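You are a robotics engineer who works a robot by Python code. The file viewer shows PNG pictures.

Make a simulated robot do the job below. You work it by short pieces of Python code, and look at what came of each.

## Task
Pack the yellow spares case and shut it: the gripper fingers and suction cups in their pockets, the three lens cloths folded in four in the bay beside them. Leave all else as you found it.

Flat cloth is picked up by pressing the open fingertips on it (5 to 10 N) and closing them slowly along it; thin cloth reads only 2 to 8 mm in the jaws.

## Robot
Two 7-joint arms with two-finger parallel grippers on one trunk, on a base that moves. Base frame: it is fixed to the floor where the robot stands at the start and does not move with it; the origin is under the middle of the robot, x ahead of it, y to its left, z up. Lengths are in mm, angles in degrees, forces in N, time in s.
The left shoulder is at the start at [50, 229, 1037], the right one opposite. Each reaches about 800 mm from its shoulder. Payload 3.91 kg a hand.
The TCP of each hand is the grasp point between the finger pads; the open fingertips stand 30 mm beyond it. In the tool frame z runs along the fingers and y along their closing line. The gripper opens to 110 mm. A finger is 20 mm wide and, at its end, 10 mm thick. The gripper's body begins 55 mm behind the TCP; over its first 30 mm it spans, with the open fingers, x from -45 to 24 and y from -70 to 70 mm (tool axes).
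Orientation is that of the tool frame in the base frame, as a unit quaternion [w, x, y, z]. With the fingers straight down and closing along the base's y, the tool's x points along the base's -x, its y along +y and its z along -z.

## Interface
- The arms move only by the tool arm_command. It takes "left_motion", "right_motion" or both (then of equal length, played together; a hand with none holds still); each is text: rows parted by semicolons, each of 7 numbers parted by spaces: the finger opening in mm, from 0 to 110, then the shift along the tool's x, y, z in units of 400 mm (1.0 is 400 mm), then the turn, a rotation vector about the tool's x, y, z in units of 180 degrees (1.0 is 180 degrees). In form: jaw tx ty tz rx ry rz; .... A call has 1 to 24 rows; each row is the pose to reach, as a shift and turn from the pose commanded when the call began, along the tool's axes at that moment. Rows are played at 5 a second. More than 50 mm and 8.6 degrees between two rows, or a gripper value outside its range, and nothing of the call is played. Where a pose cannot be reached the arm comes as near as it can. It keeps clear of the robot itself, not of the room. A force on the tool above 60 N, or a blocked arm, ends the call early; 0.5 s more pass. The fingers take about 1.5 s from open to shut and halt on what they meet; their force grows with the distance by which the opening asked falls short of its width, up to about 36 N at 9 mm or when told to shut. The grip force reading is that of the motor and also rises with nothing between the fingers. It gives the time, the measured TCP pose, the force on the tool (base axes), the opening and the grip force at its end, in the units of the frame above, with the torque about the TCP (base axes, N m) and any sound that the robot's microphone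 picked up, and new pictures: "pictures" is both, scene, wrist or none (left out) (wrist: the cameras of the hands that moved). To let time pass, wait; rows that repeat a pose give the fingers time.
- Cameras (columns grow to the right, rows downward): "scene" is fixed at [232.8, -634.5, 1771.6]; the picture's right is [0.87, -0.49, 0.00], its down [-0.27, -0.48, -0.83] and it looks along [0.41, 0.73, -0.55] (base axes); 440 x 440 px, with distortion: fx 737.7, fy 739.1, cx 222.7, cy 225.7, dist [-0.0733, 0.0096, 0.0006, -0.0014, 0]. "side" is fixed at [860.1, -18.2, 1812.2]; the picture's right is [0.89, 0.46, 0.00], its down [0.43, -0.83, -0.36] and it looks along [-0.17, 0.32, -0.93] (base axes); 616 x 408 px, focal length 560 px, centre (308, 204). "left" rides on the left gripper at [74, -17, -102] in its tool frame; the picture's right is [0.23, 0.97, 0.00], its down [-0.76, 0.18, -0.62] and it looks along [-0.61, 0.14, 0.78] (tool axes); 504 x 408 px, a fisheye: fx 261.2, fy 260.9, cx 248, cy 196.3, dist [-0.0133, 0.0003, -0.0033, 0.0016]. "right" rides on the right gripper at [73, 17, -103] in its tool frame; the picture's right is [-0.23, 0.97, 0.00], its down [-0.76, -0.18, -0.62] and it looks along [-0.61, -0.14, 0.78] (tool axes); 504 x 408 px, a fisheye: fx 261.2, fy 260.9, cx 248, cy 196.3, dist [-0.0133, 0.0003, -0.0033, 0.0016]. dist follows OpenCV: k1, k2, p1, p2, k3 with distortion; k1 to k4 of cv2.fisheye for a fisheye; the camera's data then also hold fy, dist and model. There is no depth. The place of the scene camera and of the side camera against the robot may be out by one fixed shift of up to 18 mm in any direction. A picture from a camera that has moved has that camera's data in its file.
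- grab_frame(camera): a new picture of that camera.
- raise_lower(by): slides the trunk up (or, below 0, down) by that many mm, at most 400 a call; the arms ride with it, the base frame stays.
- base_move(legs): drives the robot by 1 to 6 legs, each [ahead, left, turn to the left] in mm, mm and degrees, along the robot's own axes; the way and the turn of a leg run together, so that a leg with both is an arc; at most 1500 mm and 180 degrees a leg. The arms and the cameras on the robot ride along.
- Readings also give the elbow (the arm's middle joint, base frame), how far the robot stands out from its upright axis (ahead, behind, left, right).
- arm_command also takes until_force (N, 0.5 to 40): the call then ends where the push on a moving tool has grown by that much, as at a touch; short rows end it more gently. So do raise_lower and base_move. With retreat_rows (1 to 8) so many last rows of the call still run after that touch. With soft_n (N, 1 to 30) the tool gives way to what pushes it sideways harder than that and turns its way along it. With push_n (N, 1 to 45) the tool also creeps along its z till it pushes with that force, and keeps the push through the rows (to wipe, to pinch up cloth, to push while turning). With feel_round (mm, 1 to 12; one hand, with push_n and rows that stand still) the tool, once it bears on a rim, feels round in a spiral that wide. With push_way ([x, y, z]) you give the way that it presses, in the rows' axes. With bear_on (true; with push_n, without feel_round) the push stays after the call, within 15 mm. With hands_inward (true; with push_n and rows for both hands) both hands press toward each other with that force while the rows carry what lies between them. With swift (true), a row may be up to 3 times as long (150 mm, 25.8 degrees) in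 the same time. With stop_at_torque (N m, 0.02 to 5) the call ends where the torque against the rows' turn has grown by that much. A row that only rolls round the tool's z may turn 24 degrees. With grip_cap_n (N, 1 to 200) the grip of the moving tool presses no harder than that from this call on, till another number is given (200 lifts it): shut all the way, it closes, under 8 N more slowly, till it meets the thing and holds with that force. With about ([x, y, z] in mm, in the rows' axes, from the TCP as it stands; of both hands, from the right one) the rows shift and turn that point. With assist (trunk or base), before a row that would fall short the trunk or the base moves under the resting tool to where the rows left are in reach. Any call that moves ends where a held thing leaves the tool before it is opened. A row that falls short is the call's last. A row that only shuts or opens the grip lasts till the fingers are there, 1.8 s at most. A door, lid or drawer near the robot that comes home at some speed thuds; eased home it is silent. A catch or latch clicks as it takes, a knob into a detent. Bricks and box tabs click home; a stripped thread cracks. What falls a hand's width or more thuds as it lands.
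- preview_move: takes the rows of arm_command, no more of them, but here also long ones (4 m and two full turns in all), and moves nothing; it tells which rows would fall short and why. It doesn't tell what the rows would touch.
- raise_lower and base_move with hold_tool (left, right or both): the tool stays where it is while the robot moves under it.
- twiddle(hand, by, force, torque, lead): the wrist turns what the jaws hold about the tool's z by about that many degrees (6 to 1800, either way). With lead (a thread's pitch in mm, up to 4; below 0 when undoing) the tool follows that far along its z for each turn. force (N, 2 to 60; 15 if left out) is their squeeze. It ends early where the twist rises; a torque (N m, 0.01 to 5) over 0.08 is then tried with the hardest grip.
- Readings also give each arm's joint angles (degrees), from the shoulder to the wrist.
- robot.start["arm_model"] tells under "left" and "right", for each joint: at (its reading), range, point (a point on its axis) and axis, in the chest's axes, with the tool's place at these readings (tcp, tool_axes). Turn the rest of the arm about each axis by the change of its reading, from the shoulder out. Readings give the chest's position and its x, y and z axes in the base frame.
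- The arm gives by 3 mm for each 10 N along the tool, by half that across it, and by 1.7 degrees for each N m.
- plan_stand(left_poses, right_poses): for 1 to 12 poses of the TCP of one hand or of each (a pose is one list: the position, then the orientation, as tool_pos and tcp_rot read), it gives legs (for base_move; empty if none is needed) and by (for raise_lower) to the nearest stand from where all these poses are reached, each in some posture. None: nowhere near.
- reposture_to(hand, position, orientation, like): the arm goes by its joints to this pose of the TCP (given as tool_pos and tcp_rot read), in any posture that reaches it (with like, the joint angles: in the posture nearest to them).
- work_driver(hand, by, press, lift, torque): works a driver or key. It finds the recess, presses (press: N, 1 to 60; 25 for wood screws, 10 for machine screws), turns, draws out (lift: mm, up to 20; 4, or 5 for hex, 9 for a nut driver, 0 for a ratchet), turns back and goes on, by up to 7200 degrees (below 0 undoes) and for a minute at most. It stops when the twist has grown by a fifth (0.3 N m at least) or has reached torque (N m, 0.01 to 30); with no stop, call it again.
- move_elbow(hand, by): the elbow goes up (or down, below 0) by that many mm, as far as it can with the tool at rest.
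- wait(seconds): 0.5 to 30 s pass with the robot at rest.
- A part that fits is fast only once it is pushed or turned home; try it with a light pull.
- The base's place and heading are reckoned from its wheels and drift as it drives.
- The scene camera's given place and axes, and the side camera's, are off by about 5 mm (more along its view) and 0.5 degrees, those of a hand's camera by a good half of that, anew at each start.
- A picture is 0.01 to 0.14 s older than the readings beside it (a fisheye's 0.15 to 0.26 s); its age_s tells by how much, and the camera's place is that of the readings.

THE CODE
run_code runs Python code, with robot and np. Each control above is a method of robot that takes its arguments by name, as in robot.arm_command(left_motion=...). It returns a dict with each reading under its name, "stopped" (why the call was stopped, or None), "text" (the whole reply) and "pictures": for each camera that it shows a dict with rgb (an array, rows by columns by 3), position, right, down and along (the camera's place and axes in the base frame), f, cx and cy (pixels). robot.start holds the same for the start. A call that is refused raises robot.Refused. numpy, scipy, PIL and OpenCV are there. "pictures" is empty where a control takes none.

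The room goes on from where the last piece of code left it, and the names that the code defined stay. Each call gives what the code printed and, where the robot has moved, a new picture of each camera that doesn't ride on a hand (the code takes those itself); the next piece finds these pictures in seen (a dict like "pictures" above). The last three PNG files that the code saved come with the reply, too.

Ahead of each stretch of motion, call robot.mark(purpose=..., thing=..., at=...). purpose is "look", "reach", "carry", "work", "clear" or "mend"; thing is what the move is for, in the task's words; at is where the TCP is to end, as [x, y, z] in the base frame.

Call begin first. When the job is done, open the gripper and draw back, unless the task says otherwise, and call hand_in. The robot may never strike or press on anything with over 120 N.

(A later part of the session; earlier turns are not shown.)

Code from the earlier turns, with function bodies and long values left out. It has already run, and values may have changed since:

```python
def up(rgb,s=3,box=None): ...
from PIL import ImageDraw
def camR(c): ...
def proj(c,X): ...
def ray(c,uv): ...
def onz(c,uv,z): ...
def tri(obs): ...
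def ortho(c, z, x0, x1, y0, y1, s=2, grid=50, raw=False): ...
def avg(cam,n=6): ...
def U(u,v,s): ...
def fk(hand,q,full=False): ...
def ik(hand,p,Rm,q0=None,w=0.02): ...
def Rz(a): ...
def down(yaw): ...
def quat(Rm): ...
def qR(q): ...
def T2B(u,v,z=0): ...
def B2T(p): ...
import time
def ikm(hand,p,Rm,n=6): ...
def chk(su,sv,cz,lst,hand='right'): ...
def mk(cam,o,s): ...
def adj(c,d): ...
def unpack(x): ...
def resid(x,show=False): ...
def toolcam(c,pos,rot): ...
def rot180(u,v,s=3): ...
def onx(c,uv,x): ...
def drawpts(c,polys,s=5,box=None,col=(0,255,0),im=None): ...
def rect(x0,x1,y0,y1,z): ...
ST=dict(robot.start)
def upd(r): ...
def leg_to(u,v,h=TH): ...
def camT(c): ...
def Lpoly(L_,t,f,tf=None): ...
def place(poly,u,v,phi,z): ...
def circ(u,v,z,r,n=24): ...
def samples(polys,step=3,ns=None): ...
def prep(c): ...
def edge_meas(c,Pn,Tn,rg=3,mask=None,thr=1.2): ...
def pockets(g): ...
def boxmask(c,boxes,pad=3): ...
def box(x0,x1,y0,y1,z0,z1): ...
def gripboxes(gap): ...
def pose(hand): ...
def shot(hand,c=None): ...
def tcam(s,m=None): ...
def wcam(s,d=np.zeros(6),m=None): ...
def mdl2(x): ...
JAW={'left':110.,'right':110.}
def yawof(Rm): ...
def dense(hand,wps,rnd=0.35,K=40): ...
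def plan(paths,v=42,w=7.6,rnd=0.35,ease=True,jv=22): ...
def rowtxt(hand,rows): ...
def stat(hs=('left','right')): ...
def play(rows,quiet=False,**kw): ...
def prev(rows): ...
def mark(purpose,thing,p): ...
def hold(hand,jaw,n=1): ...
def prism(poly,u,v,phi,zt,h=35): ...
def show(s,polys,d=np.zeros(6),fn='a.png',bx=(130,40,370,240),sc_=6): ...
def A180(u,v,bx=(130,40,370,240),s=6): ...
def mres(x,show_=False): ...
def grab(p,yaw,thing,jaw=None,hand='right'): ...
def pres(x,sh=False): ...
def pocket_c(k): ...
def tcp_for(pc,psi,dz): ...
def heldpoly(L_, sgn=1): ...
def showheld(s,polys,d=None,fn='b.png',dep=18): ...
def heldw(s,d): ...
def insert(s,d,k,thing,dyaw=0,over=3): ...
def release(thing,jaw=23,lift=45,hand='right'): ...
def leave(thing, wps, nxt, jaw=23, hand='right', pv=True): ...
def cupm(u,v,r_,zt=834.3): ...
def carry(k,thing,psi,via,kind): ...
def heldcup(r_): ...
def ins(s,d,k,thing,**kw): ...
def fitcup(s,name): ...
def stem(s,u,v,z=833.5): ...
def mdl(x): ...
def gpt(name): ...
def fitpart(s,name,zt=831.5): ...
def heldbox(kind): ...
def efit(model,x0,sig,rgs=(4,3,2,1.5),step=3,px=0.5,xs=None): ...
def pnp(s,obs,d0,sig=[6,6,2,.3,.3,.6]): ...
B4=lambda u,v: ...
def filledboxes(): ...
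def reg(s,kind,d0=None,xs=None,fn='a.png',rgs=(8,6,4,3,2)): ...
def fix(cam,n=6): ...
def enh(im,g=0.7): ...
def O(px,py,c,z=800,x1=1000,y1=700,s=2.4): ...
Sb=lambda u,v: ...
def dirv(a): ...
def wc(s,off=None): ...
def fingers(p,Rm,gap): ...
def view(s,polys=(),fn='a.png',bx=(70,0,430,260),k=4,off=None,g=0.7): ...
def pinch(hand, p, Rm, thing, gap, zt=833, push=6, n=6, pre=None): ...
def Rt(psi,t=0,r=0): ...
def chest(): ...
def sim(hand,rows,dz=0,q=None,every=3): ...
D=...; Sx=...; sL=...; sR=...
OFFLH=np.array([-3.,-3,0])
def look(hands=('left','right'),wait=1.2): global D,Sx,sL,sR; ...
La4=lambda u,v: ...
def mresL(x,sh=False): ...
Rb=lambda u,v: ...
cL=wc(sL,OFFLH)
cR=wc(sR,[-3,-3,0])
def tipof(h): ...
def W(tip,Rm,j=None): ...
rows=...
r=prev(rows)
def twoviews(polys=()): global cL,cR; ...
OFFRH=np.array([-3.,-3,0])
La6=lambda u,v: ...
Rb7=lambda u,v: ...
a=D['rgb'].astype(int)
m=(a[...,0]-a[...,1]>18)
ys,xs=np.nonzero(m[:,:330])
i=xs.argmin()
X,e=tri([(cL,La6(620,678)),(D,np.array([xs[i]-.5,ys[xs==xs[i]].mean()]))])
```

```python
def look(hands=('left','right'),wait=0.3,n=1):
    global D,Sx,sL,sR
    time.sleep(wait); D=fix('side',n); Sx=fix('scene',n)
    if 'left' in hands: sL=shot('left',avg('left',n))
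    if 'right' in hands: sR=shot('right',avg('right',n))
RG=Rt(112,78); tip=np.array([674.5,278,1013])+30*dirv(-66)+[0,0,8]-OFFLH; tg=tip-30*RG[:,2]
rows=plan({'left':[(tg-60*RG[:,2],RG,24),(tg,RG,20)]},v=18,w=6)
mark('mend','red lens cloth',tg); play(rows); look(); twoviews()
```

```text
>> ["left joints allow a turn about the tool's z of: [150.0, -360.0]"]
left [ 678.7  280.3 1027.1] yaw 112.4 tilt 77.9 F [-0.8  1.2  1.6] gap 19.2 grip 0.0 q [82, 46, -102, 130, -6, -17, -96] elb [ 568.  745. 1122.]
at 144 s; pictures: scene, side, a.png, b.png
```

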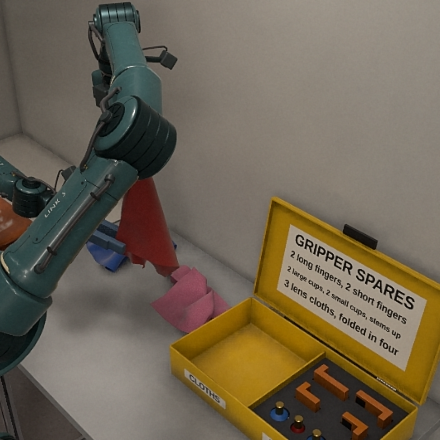

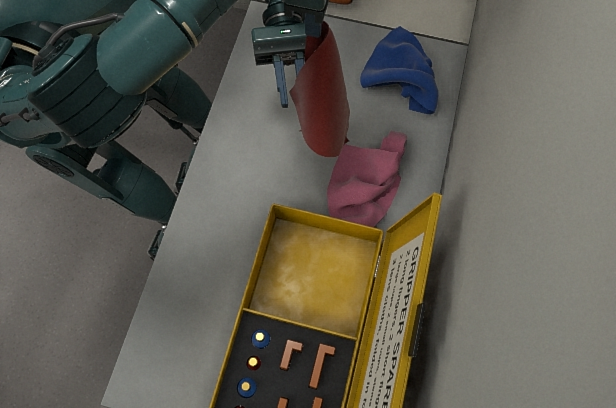

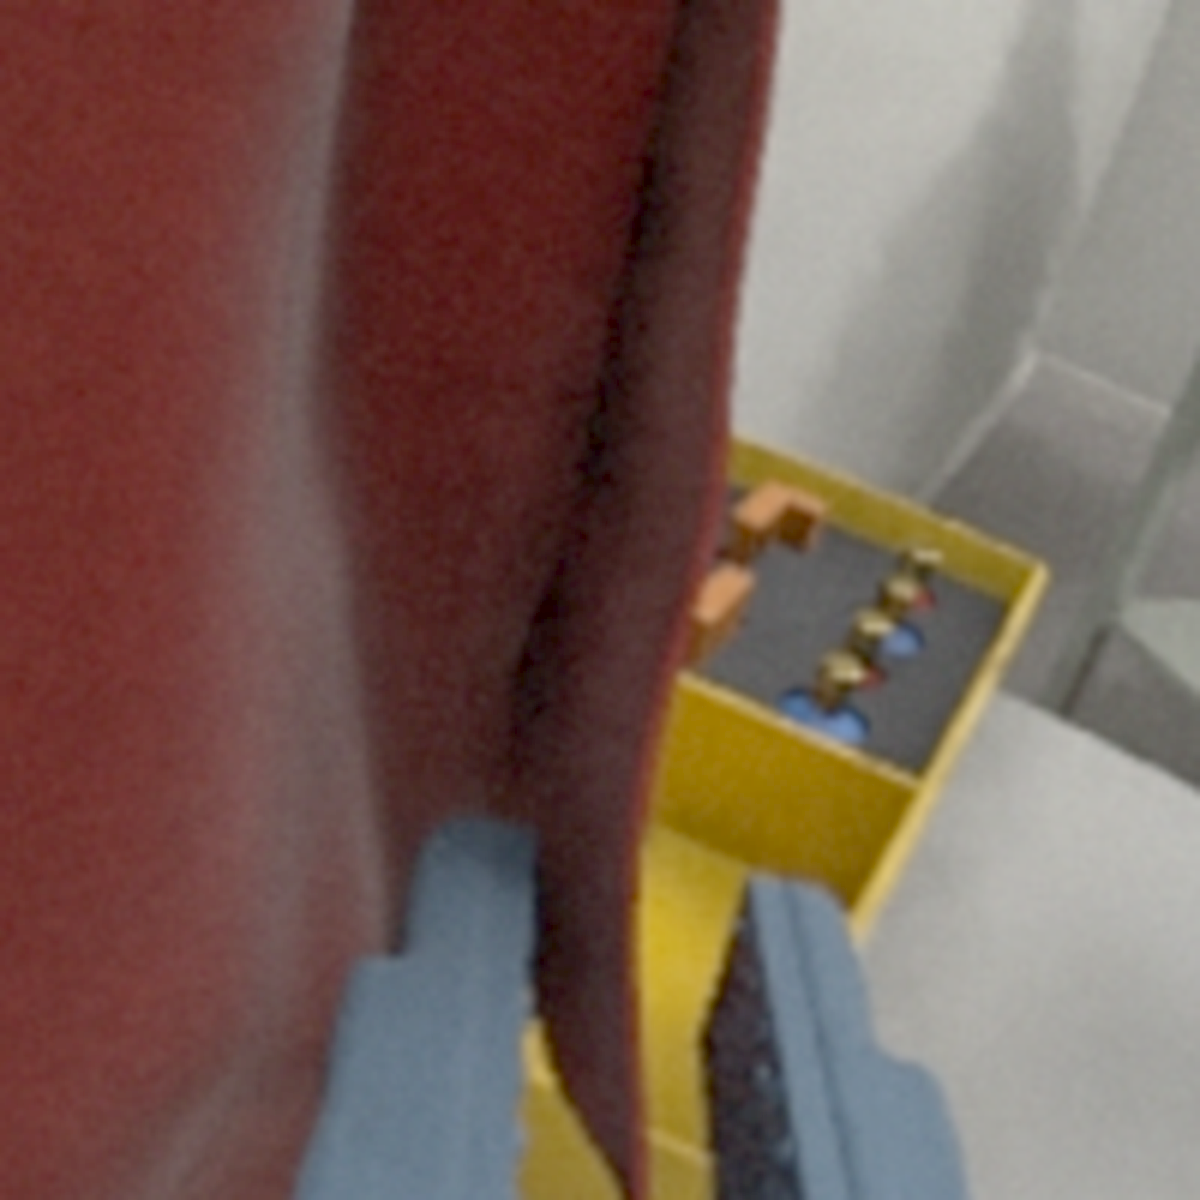

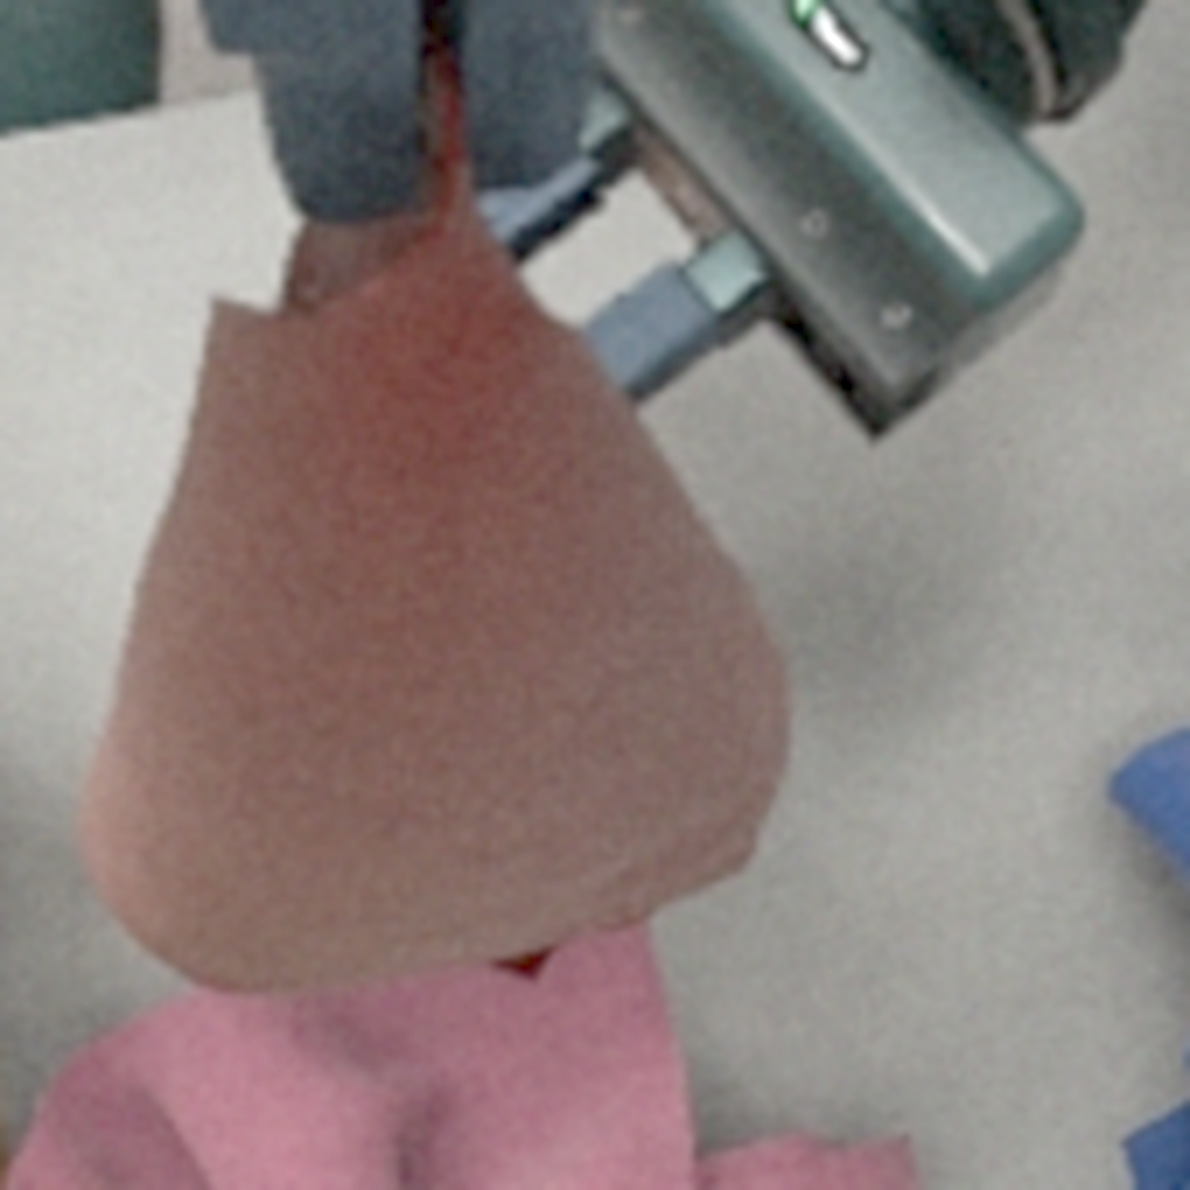

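```python
p,Rm=pose('left'); mark('mend','red lens cloth',p); play({'left':[(p,Rm,0)]})
def rel(az,a,w_): return dirv(az)*w_*np.sin(np.radians(a))-[0,0,w_*np.cos(np.radians(a))]
wr=[];wl=[]
for tr,ps,az,a,w_,pl,tl in [([735,290,1175],-215,172,40,178,125,50),([735,315,1118],-250,174,68,178,150,22),([717,325,1070],-286,180,90,182,180,0)]:
    wr.append(W(tr,Rt(ps))); wl.append(W(np.array(tr)+rel(az,a,w_),Rt(pl,tl)))
rows=plan({'right':wr,'left':wl},v=25,w=6.5,rnd=.5); r=prev(rows)
if 'every row' in r['text'] and ST['left_finger_gap']>1:
    mark('work','red lens cloth',wl[-1][0]); play(rows); look(wait=.5)
    enh(up(sL['tc']['rgb'][::-1,::-1],2)).save('a.png'); enh(up(sR['tc']['rgb'][::-1,::-1],2)).save('b.png'); enh(up(D['rgb'],6,(170,0,380,170)),0.6).save('c.png')
```

```text
>> ["left joints allow a turn about the tool's z of: [150.0, -360.0]"]
left [ 678.7  280.4 1027.1] yaw 112.4 tilt 77.9 F [-0.8  1.1  1.6] gap 1.9 grip 35.8 q [82, 46, -102, 130, -6, -17, -96] elb [ 568.  745. 1122.]
preview 18 rows: left hand would fall short: row 5, 6, 7, 8, 9, 10, 11, 12, 13 (row 5: joint 4 at its end (1 is at the shoulder); short by 14.0 mm and 5.0 degrees; another posture of the arm reaches the last pose; with assist the robot looks for a place from which the rows are in reach)
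at 145 s; pictures: scene, side
```

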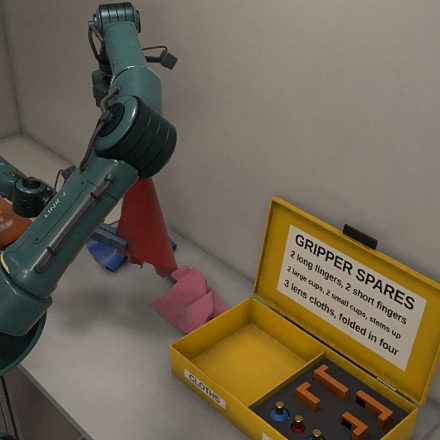

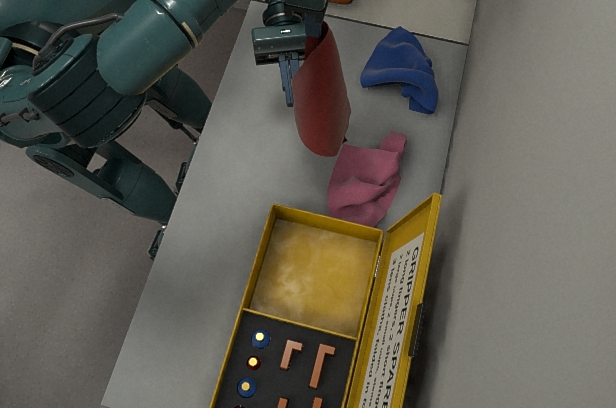

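```python
wr=[];wl=[]
for tr,ps,az,a,w_,pl,tl in [([755,250,1175],-215,165,38,178,118,48),([750,245,1118],-250,172,68,178,146,16),([717,245,1070],-286,180,90,182,180,0)]:
    wr.append(W(tr,Rt(ps))); wl.append(W(np.array(tr)+rel(az,a,w_),Rt(pl,tl)))
rows=plan({'right':wr,'left':wl},v=25,w=6.5,rnd=.5); r=prev(rows)
if 'every row' in r['text'] and ST['left_finger_gap']>1:
    mark('work','red lens cloth',wl[-1][0]); play(rows); look(wait=.5)
    enh(up(sL['tc']['rgb'][::-1,::-1],2)).save('a.png'); enh(up(sR['tc']['rgb'][::-1,::-1],2)).save('b.png'); enh(up(D['rgb'],6,(170,20,380,200)),0.6).save('c.png')
```

```text
preview 19 rows: every row is in reach
  >> ["left joints allow a turn about the tool's z of: [100.0, -280.0]", "right joints allow a turn about the tool's z of: [20.0, -350.0]"]
right [ 715.9  244.8 1099.4] yaw 73.8 tilt 0.3 F [ 0.   0.1 -0.1] gap 1.9 grip 36.1 q [141, 14, -131, 98, -39, 68, 161] elb [ 542.   20. 1388.]
left [ 534.7  245.3 1100.1] yaw 180.0 tilt 0.1 F [-0.1 -0.3  0.2] gap 1.9 grip 36.2 q [145, 1, -106, 112, 142, -64, -90] elb [ 525.  521. 1408.]
at 151 s; pictures: scene, side, a.png, b.png, c.png
```

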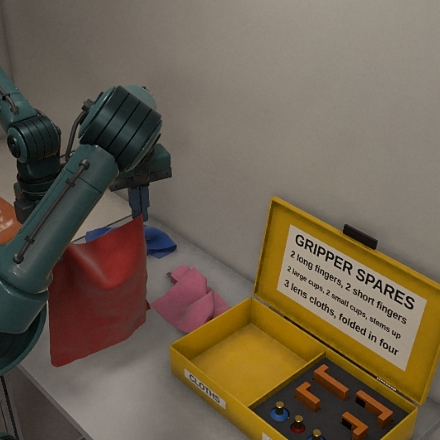

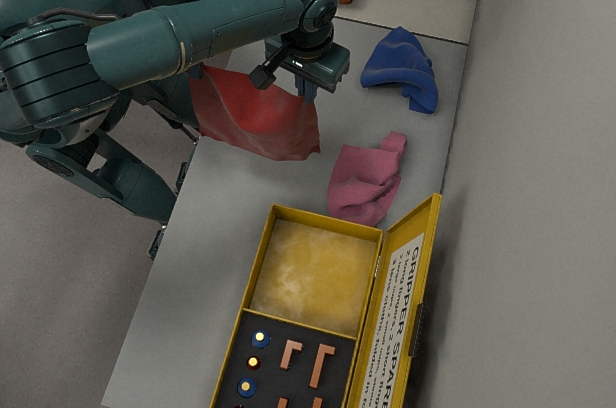

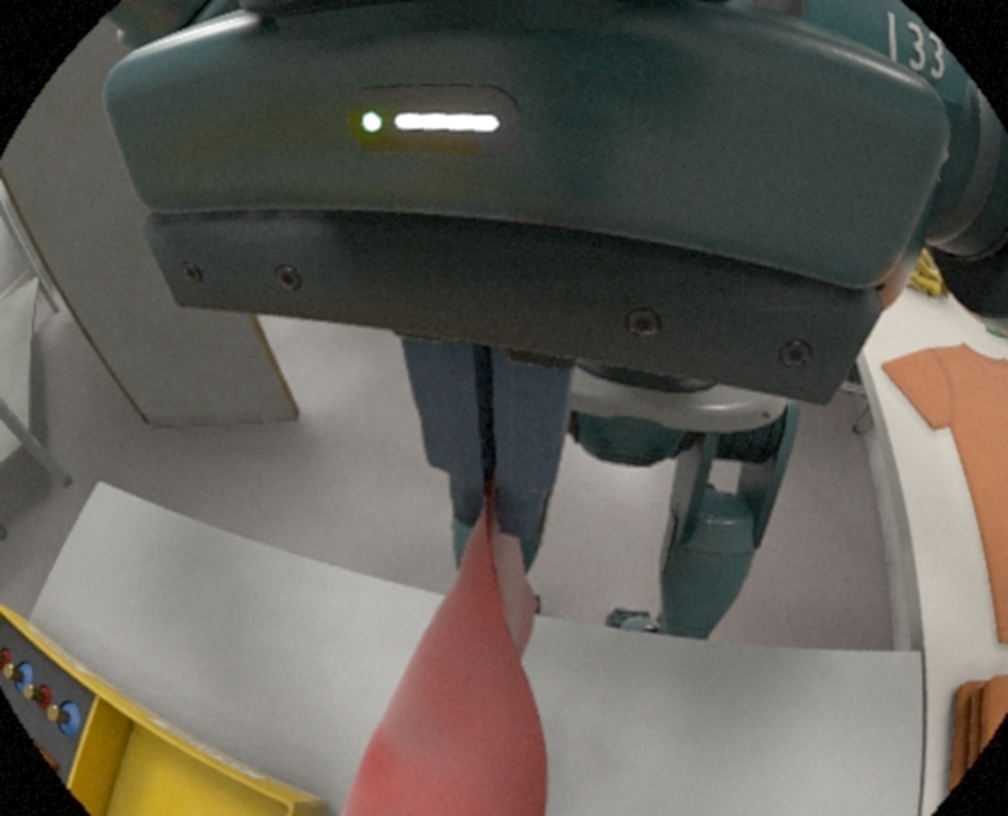

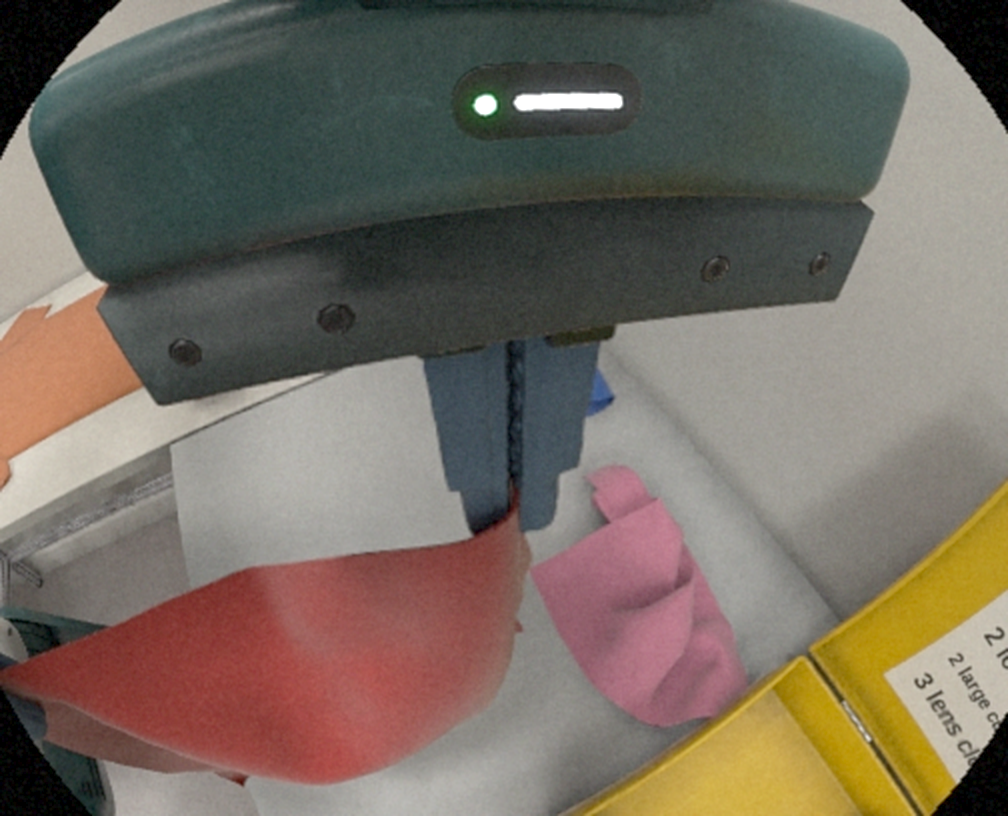

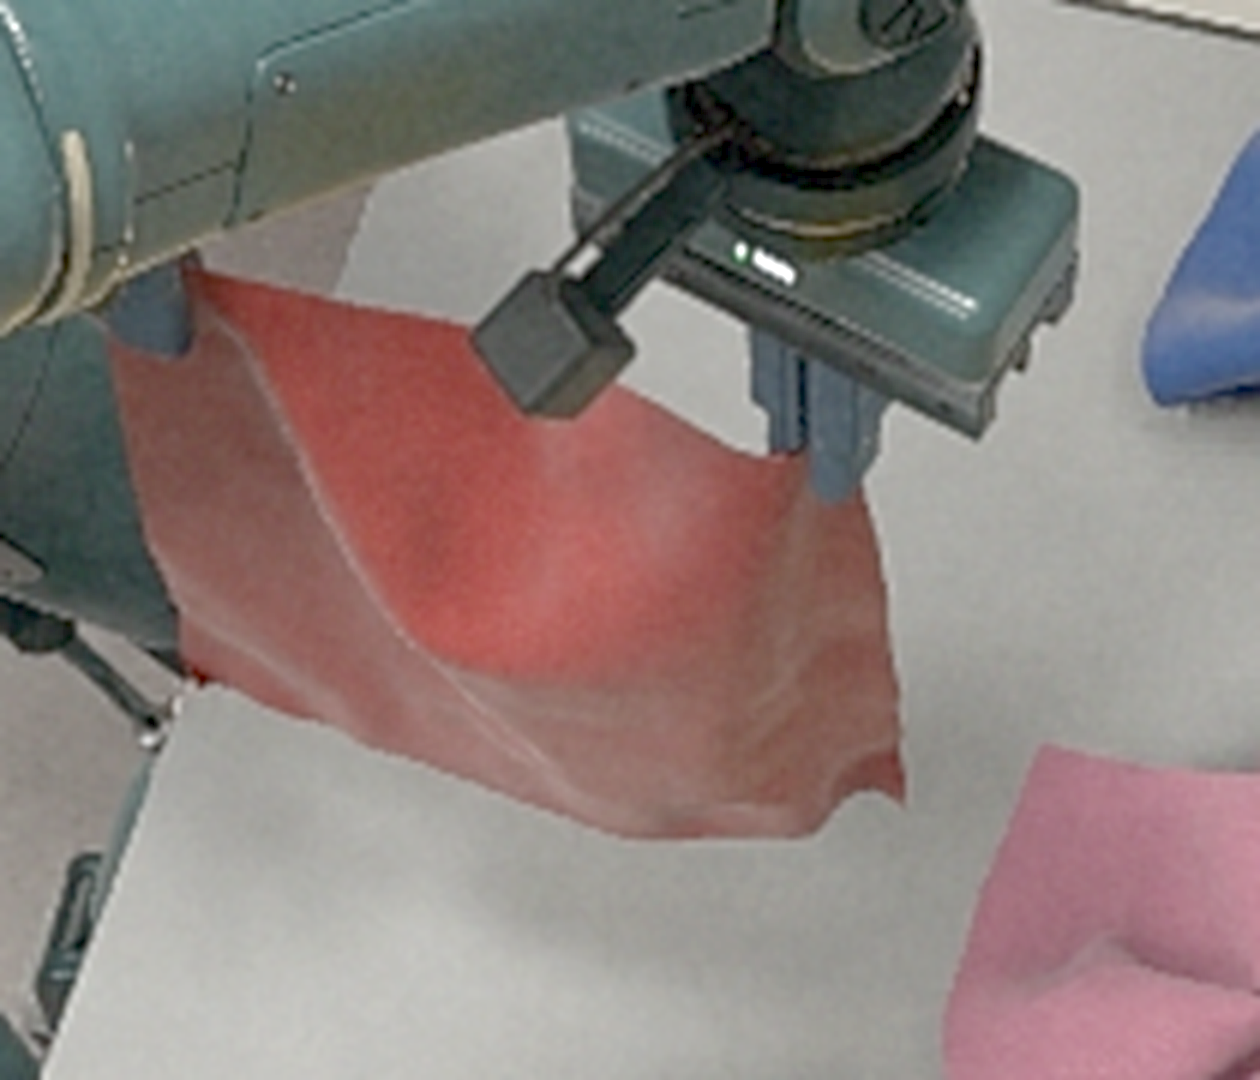

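```python
Dc=lambda u,v:U(u,v,6)+[170,20]
cR=wc(sR,OFFRH)
print('near',tri([(D,Dc(185,683)),(Sx,np.array([52.,366.5]))]),'far',tri([(D,Dc(905,805)),(Sx,np.array([152.5,308.]))]))
print(tri([(D,Dc(185,683)),(cR,rot180(246,784,2))]),tri([(D,Dc(905,805)),(cR,rot180(522,631,2))]))
enh(up(Sx['rgb'],7,(30,200,190,380)),0.6).save('a.png')
for z in (1040,1050,1060,1070): print(onz(cR,rot180(250,568,2),z).round(), proj(Sx,onz(cR,rot180(250,568,2),z)).round(1))
```

```text
near (array([499.20122247, 240.02939713, 849.60462917]), [[-0.1, -0.4], [0.4, 0.2]]) far (array([736.2894505 , 257.26672668, 841.70820302]), [[0.2, 0.9], [-0.8, -0.4]])
(array([497.86076278, 243.64174599, 836.30887965]), [[1.0, 1.1], [1.9, 0.4]]) (array([734.43138943, 266.58323947, 827.14018655]), [[0.3, -0.2], [0.1, -0.5]])
[ 628.  277. 1040.] [ 89.6 241.9]
[ 632.  271. 1050.] [ 92.5 238. ]
[ 635.  265. 1060.] [ 95.5 234. ]
[ 638.  258. 1070.] [ 98.6 230. ]
at 151 s; pictures: a.png
```

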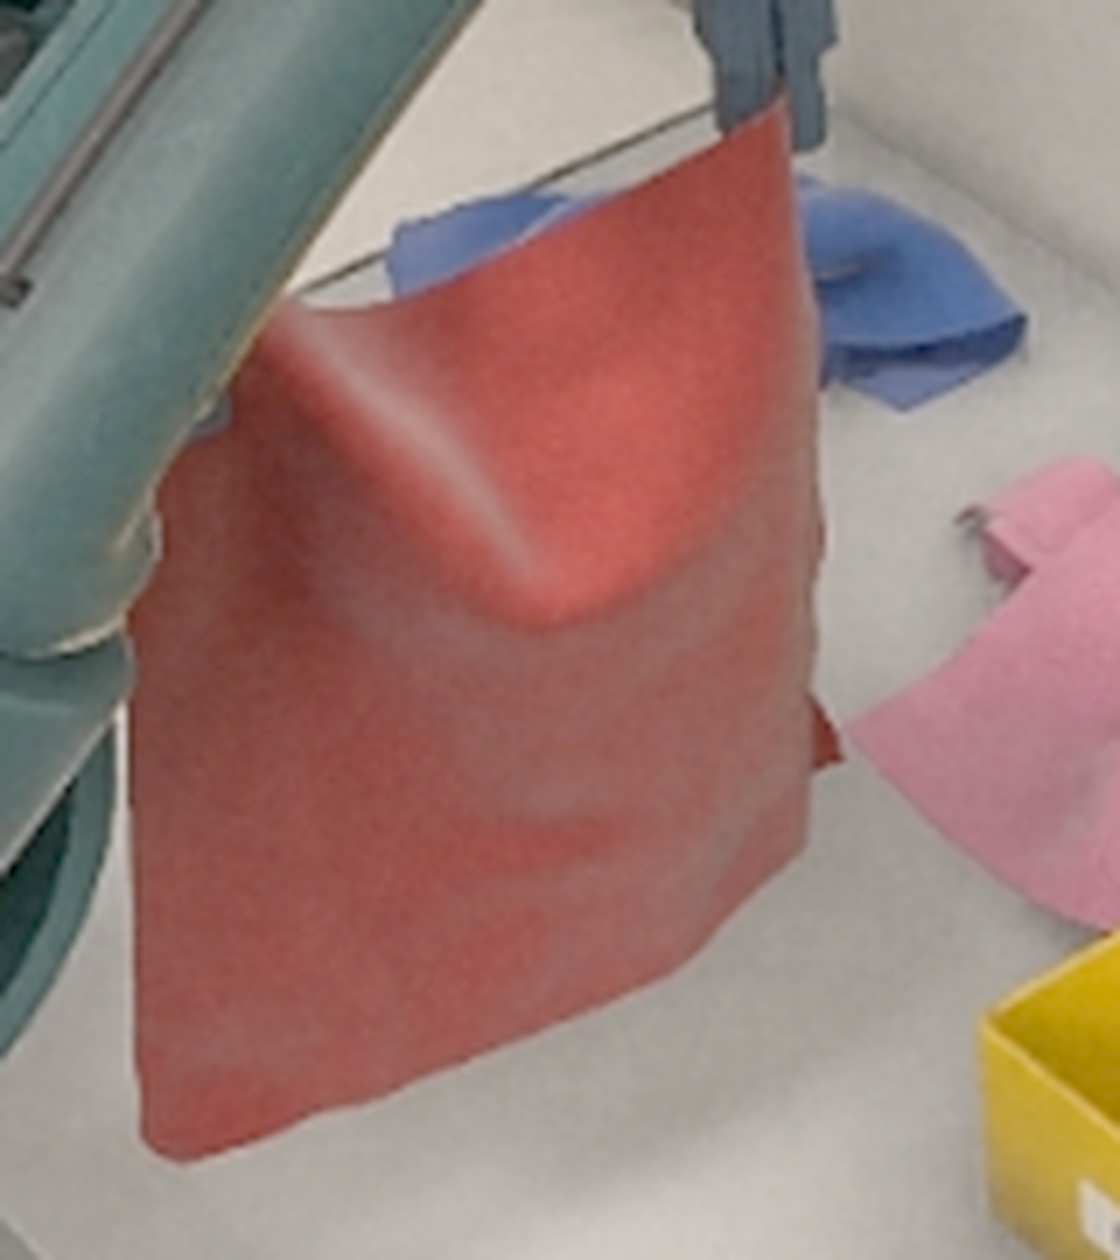

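```python
RR_,RL_=Rt(-286),Rt(180)
def both(pts,ur,ul,v=18,**kw):
    return plan({'right':[W([ur,a,z],RR_) for a,z in pts],'left':[W([ul,a,z],RL_) for a,z in pts]},v=v,**kw)
rows=both([(232,1032),(275,1004),(378,900)],735,533); r=prev(rows)
def top(c=None,fn='a.png',z=800,bx=(470,800,130,520),k=3.2,polys=()):
    im=enh(ortho(c or D,z,*bx,k),0.65); d=ImageDraw.Draw(im)
    for pl in polys:
        q=[((bx[3]-p[1])*k,(bx[1]-p[0])*k) for p in pl]
        d.line(q,fill=(0,255,0)) if len(q)>1 else d.ellipse([q[0][0]-3,q[0][1]-3,q[0][0]+3,q[0][1]+3],outline=(0,255,0))
    im.save(fn)
if 'every row' in r['text']:
    mark('work','red lens cloth',[735,378,930]); play(rows); look()
    top(); enh(up(sR['tc']['rgb'][::-1,::-1],2)).save('b.png'); enh(up(Sx['rgb'],6,(0,210,200,400)),0.6).save('c.png')
```

```text
preview 15 rows: every row is in reach
  >> ["left joints allow a turn about the tool's z of: [100.0, -290.0]", "right joints allow a turn about the tool's z of: [10.0, -350.0]"]
right [735.1 379.1 930.7] yaw 74.0 tilt 0.3 F [-0.2 -0.1 -0.3] gap 1.9 grip 36.0 q [118, -13, -135, 79, -44, 54, 170] elb [ 612.  160. 1287.]
left [533.1 378.  930. ] yaw 179.8 tilt 0.3 F [-0.  -0.1  0.1] gap 1.9 grip 35.7 q [141, -2, -138, 139, 109, -25, -75] elb [ 548.  510. 1389.]
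at 155 s; pictures: scene, side, a.png, b.png, c.png
```

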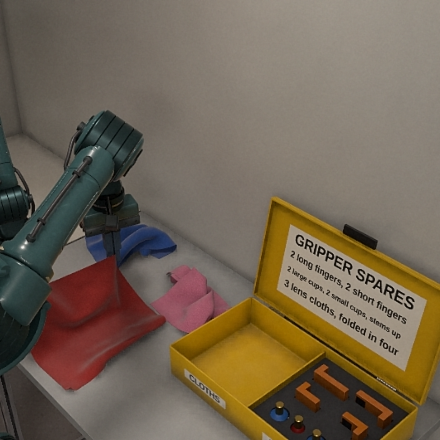

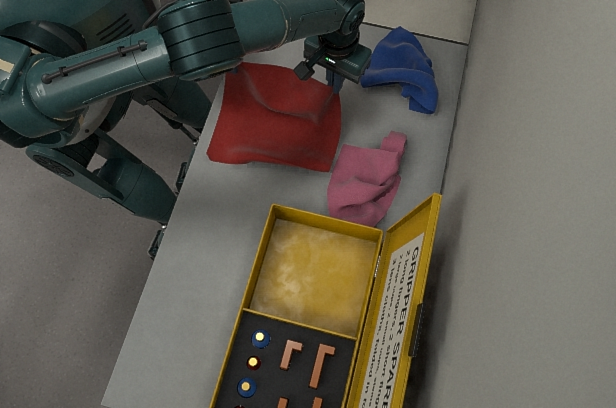

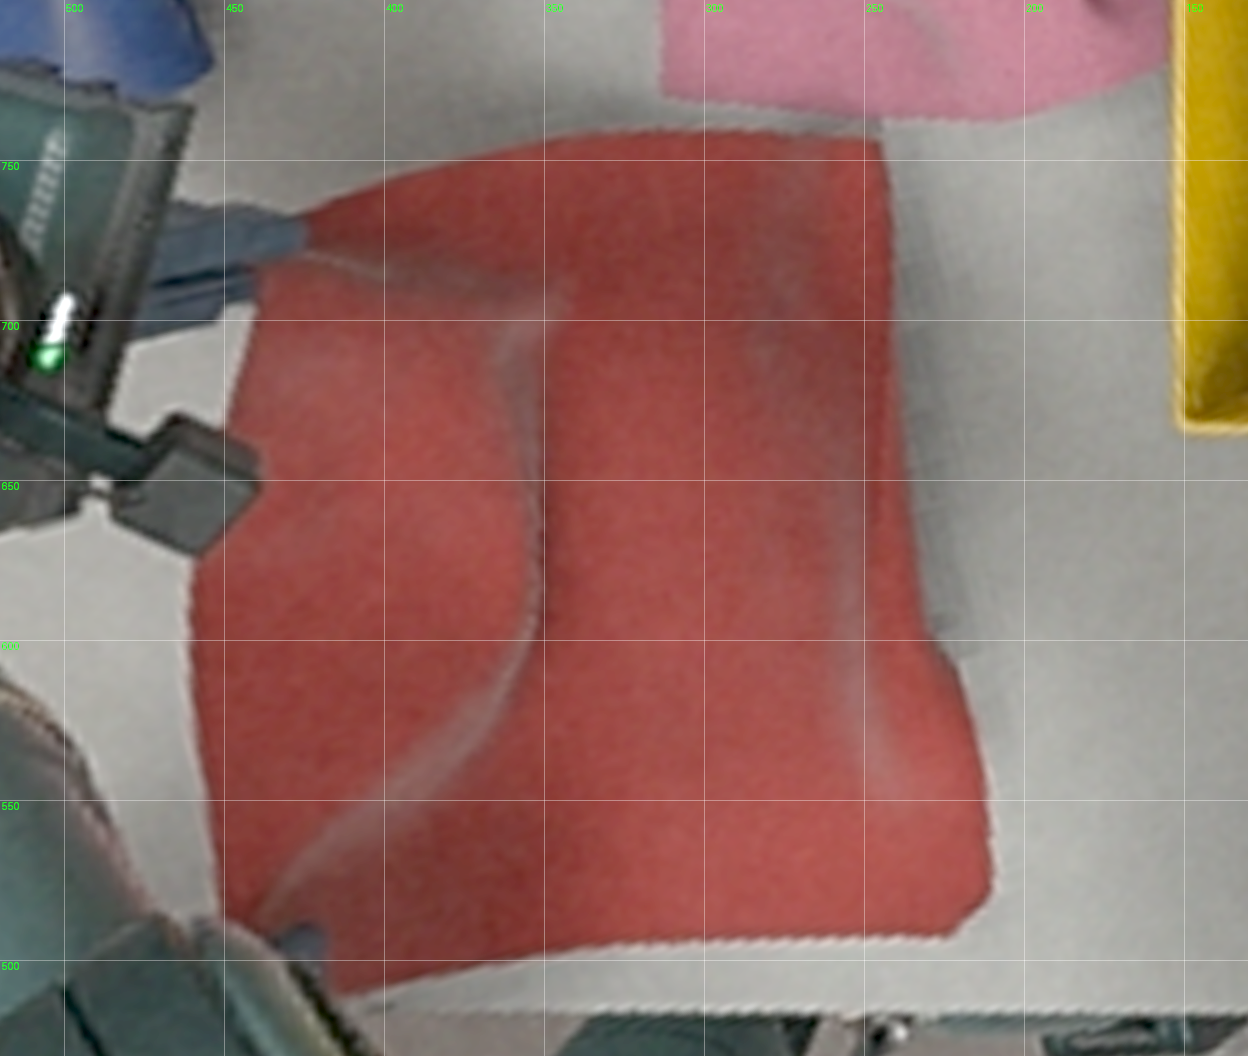

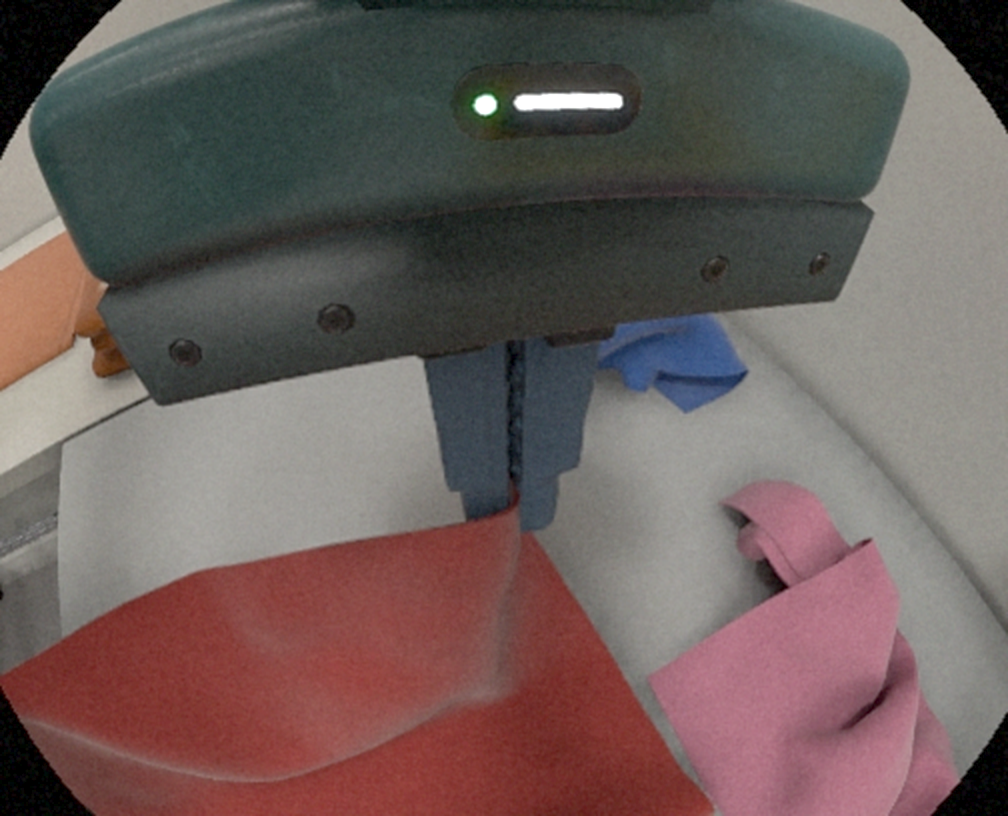

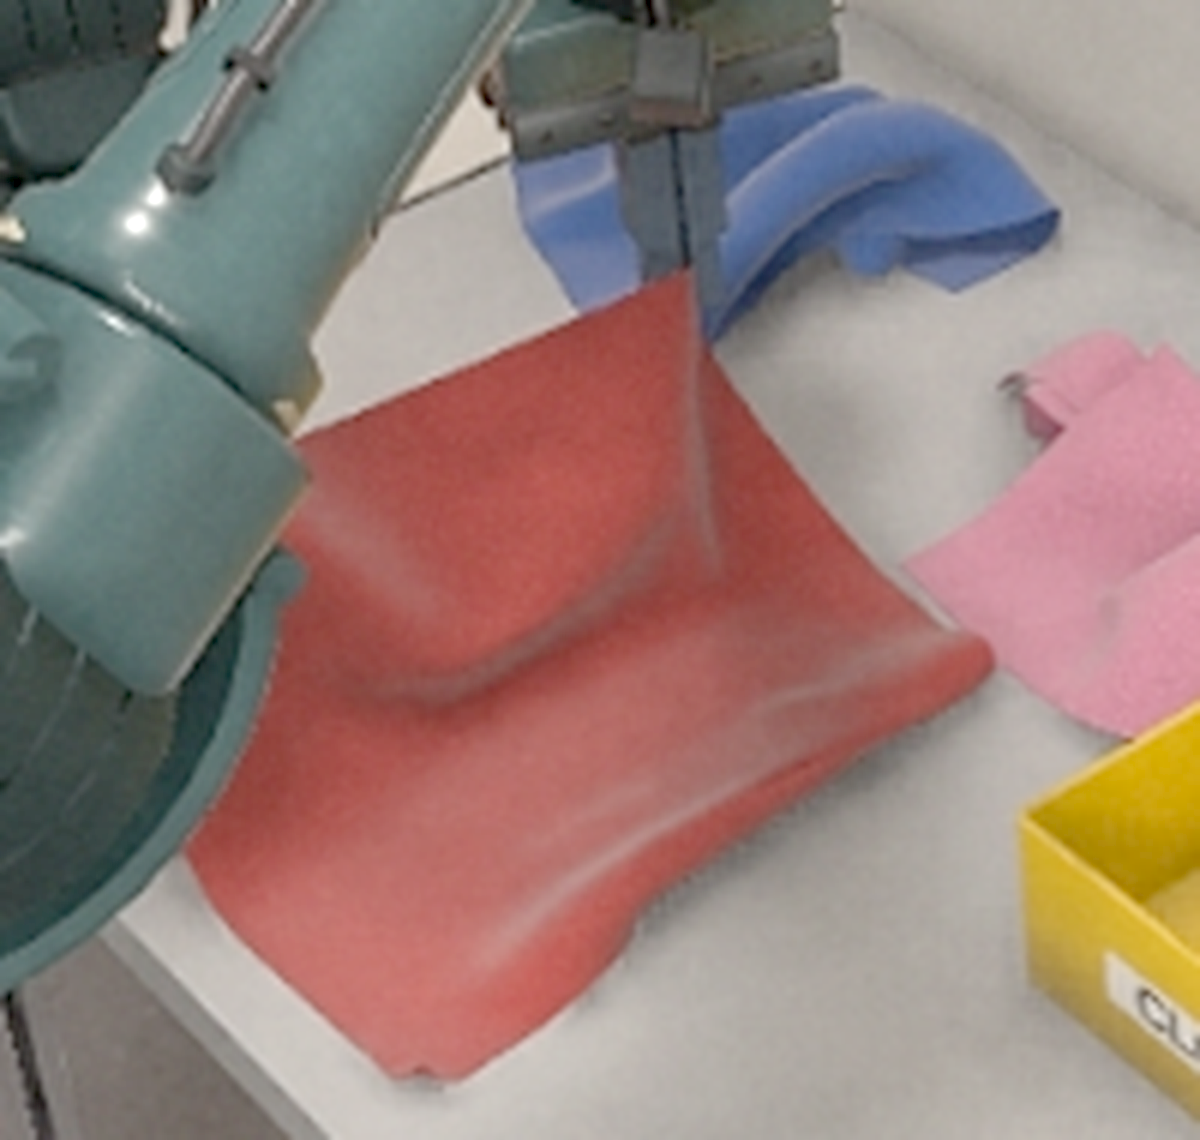

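```python
RR_=Rt(-284)
rows=both([(386,990),(392,1042)],740,531,v=20); r=prev(rows)
if 'every row' in r['text']:
    mark('mend','red lens cloth',[740,392,1072]); play(rows); look(wait=.6)
    enh(up(D['rgb'],6,(190,0,400,170)),0.6).save('a.png'); enh(up(sR['tc']['rgb'][::-1,::-1],2)).save('b.png'); enh(up(Sx['rgb'],6,(0,190,170,370)),0.6).save('c.png')
```

```text
preview 9 rows: every row is in reach
  >> ["left joints allow a turn about the tool's z of: [90.0, -290.0]", "right joints allow a turn about the tool's z of: [20.0, -350.0]"]
right [ 740.2  391.4 1072.2] yaw 76.2 tilt 0.2 F [ 0.   0.1 -0.5] gap 1.9 grip 36.1 q [129, -10, -125, 72, -37, 72, 164] elb [ 584.  146. 1340.]
left [ 531.8  391.7 1071.7] yaw 179.8 tilt 0.2 F [-0.1  0.  -0.1] gap 1.9 grip 35.8 q [147, 27, -116, 137, 132, -62, -94] elb [ 501.  660. 1393.]
at 158 s; pictures: scene, side, a.png, b.png, c.png
```

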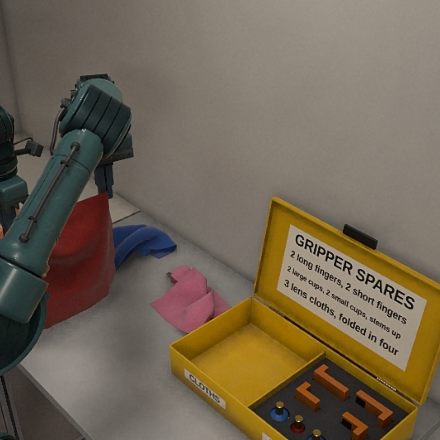

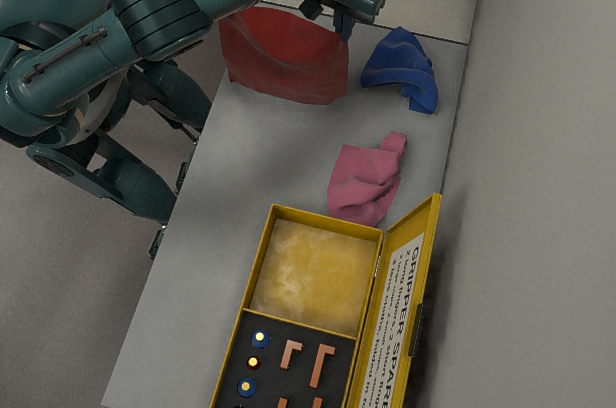

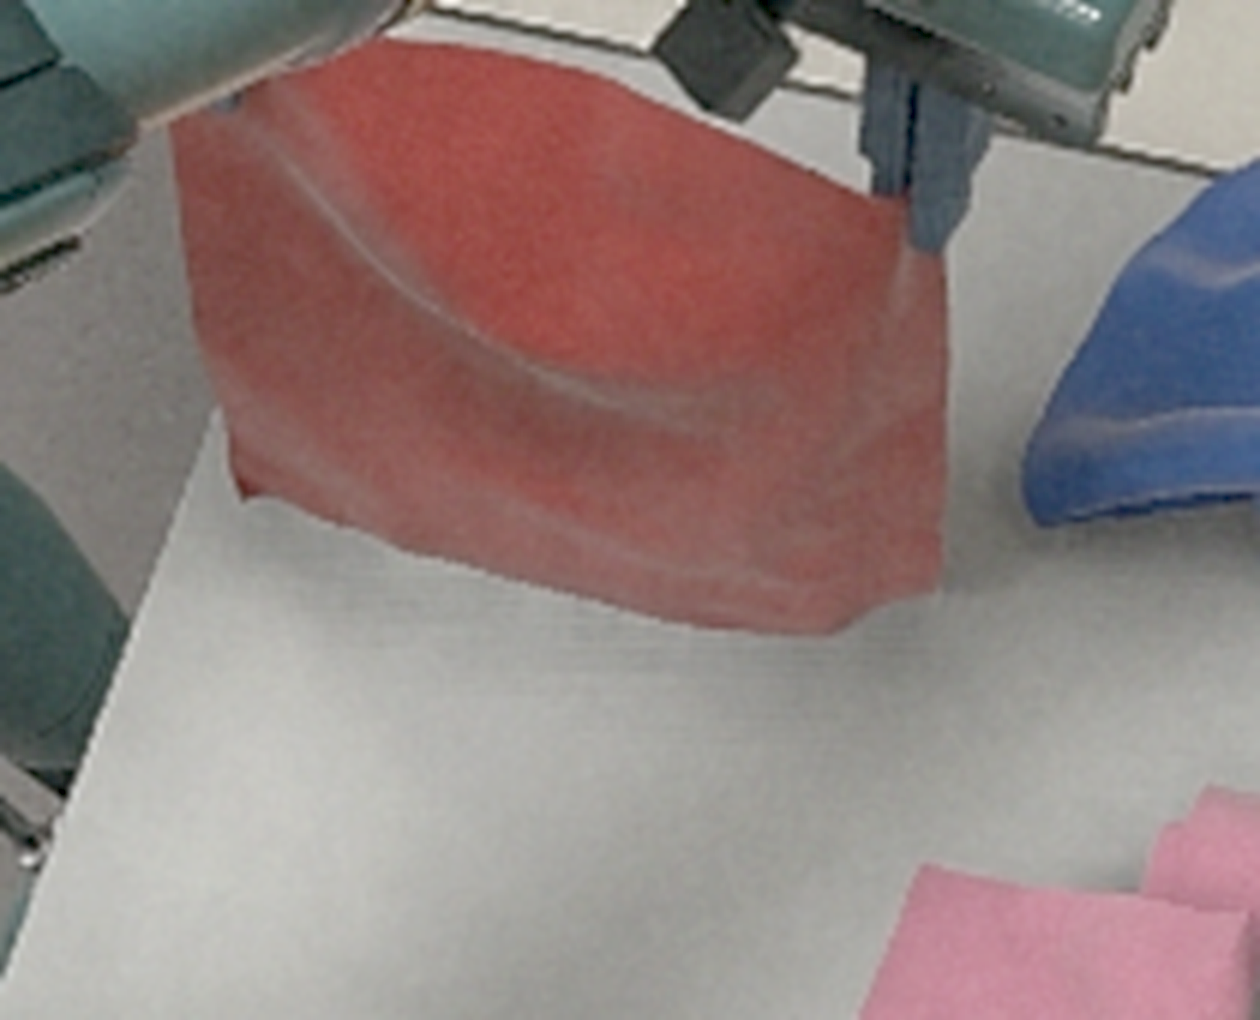

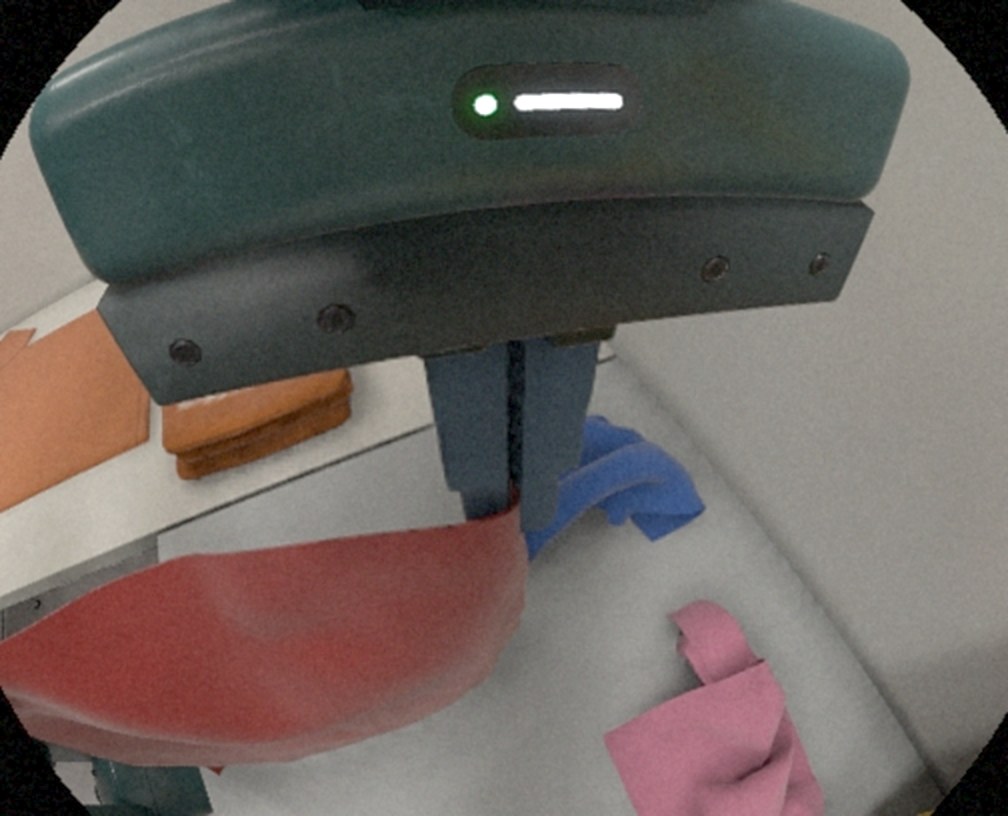

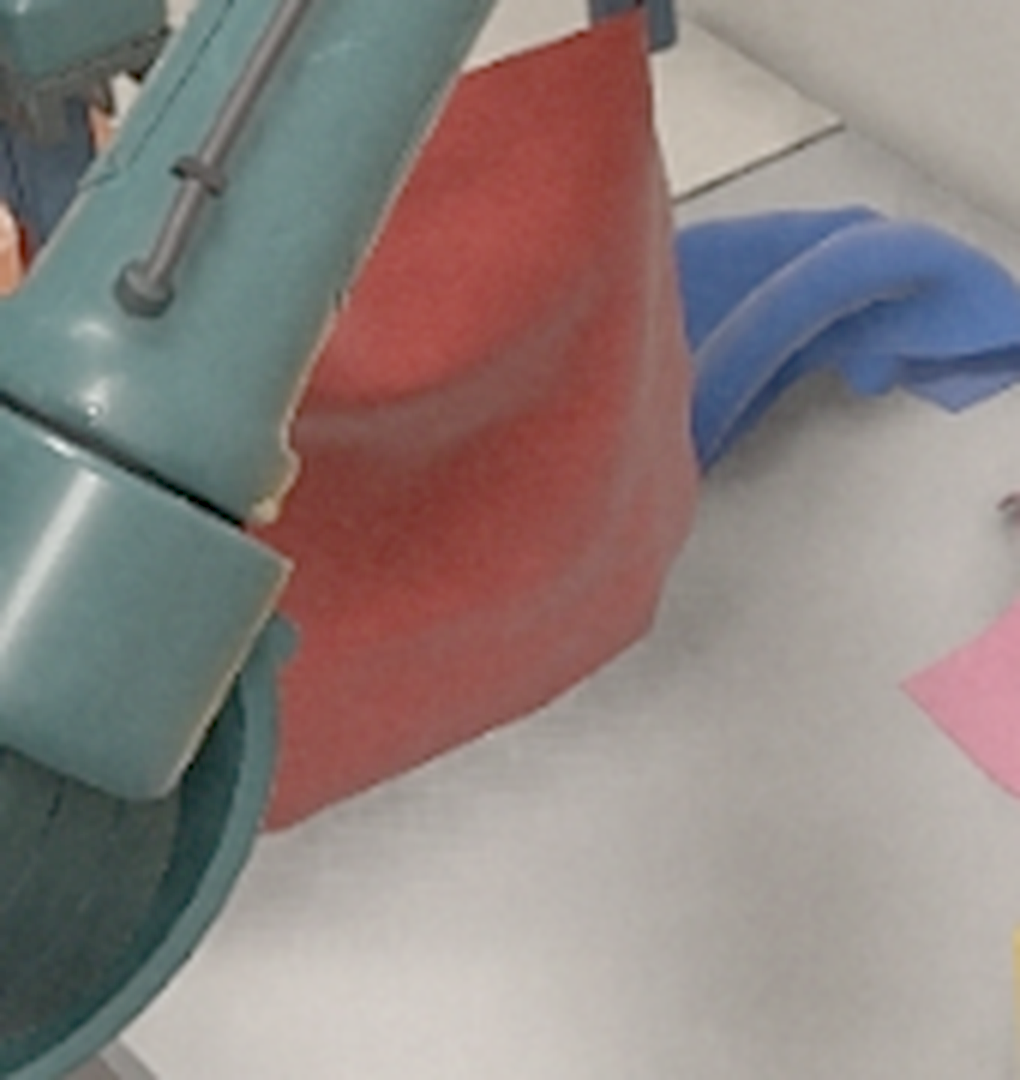

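```python
rows=both([(372,1018),(330,992),(232,893)],742,531,v=18); r=prev(rows)
if 'every row' in r['text']:
    mark('work','red lens cloth',[742,232,923]); play(rows); look()
    top(); enh(up(sR['tc']['rgb'][::-1,::-1],2)).save('b.png'); enh(up(sL['tc']['rgb'][::-1,::-1],2)).save('c.png')
```

```text
preview 14 rows: every row is in reach
  >> ["left joints allow a turn about the tool's z of: [110.0, -50.0]", "right joints allow a turn about the tool's z of: [10.0, -340.0]"]
right [742.1 232.  922.7] yaw 76.0 tilt 0.2 F [ 0.1  0.2 -0.1] gap 1.9 grip 35.8 q [123, 8, -143, 98, -52, 46, 163] elb [ 610.   48. 1311.]
left [531.9 232.3 922.7] yaw -179.9 tilt 0.3 F [-0.1  0.   0.1] gap 1.9 grip 36.0 q [126, -15, -120, 115, 115, -44, -70] elb [ 584.  439. 1325.]
at 164 s; pictures: scene, side, a.png, b.png, c.png
```

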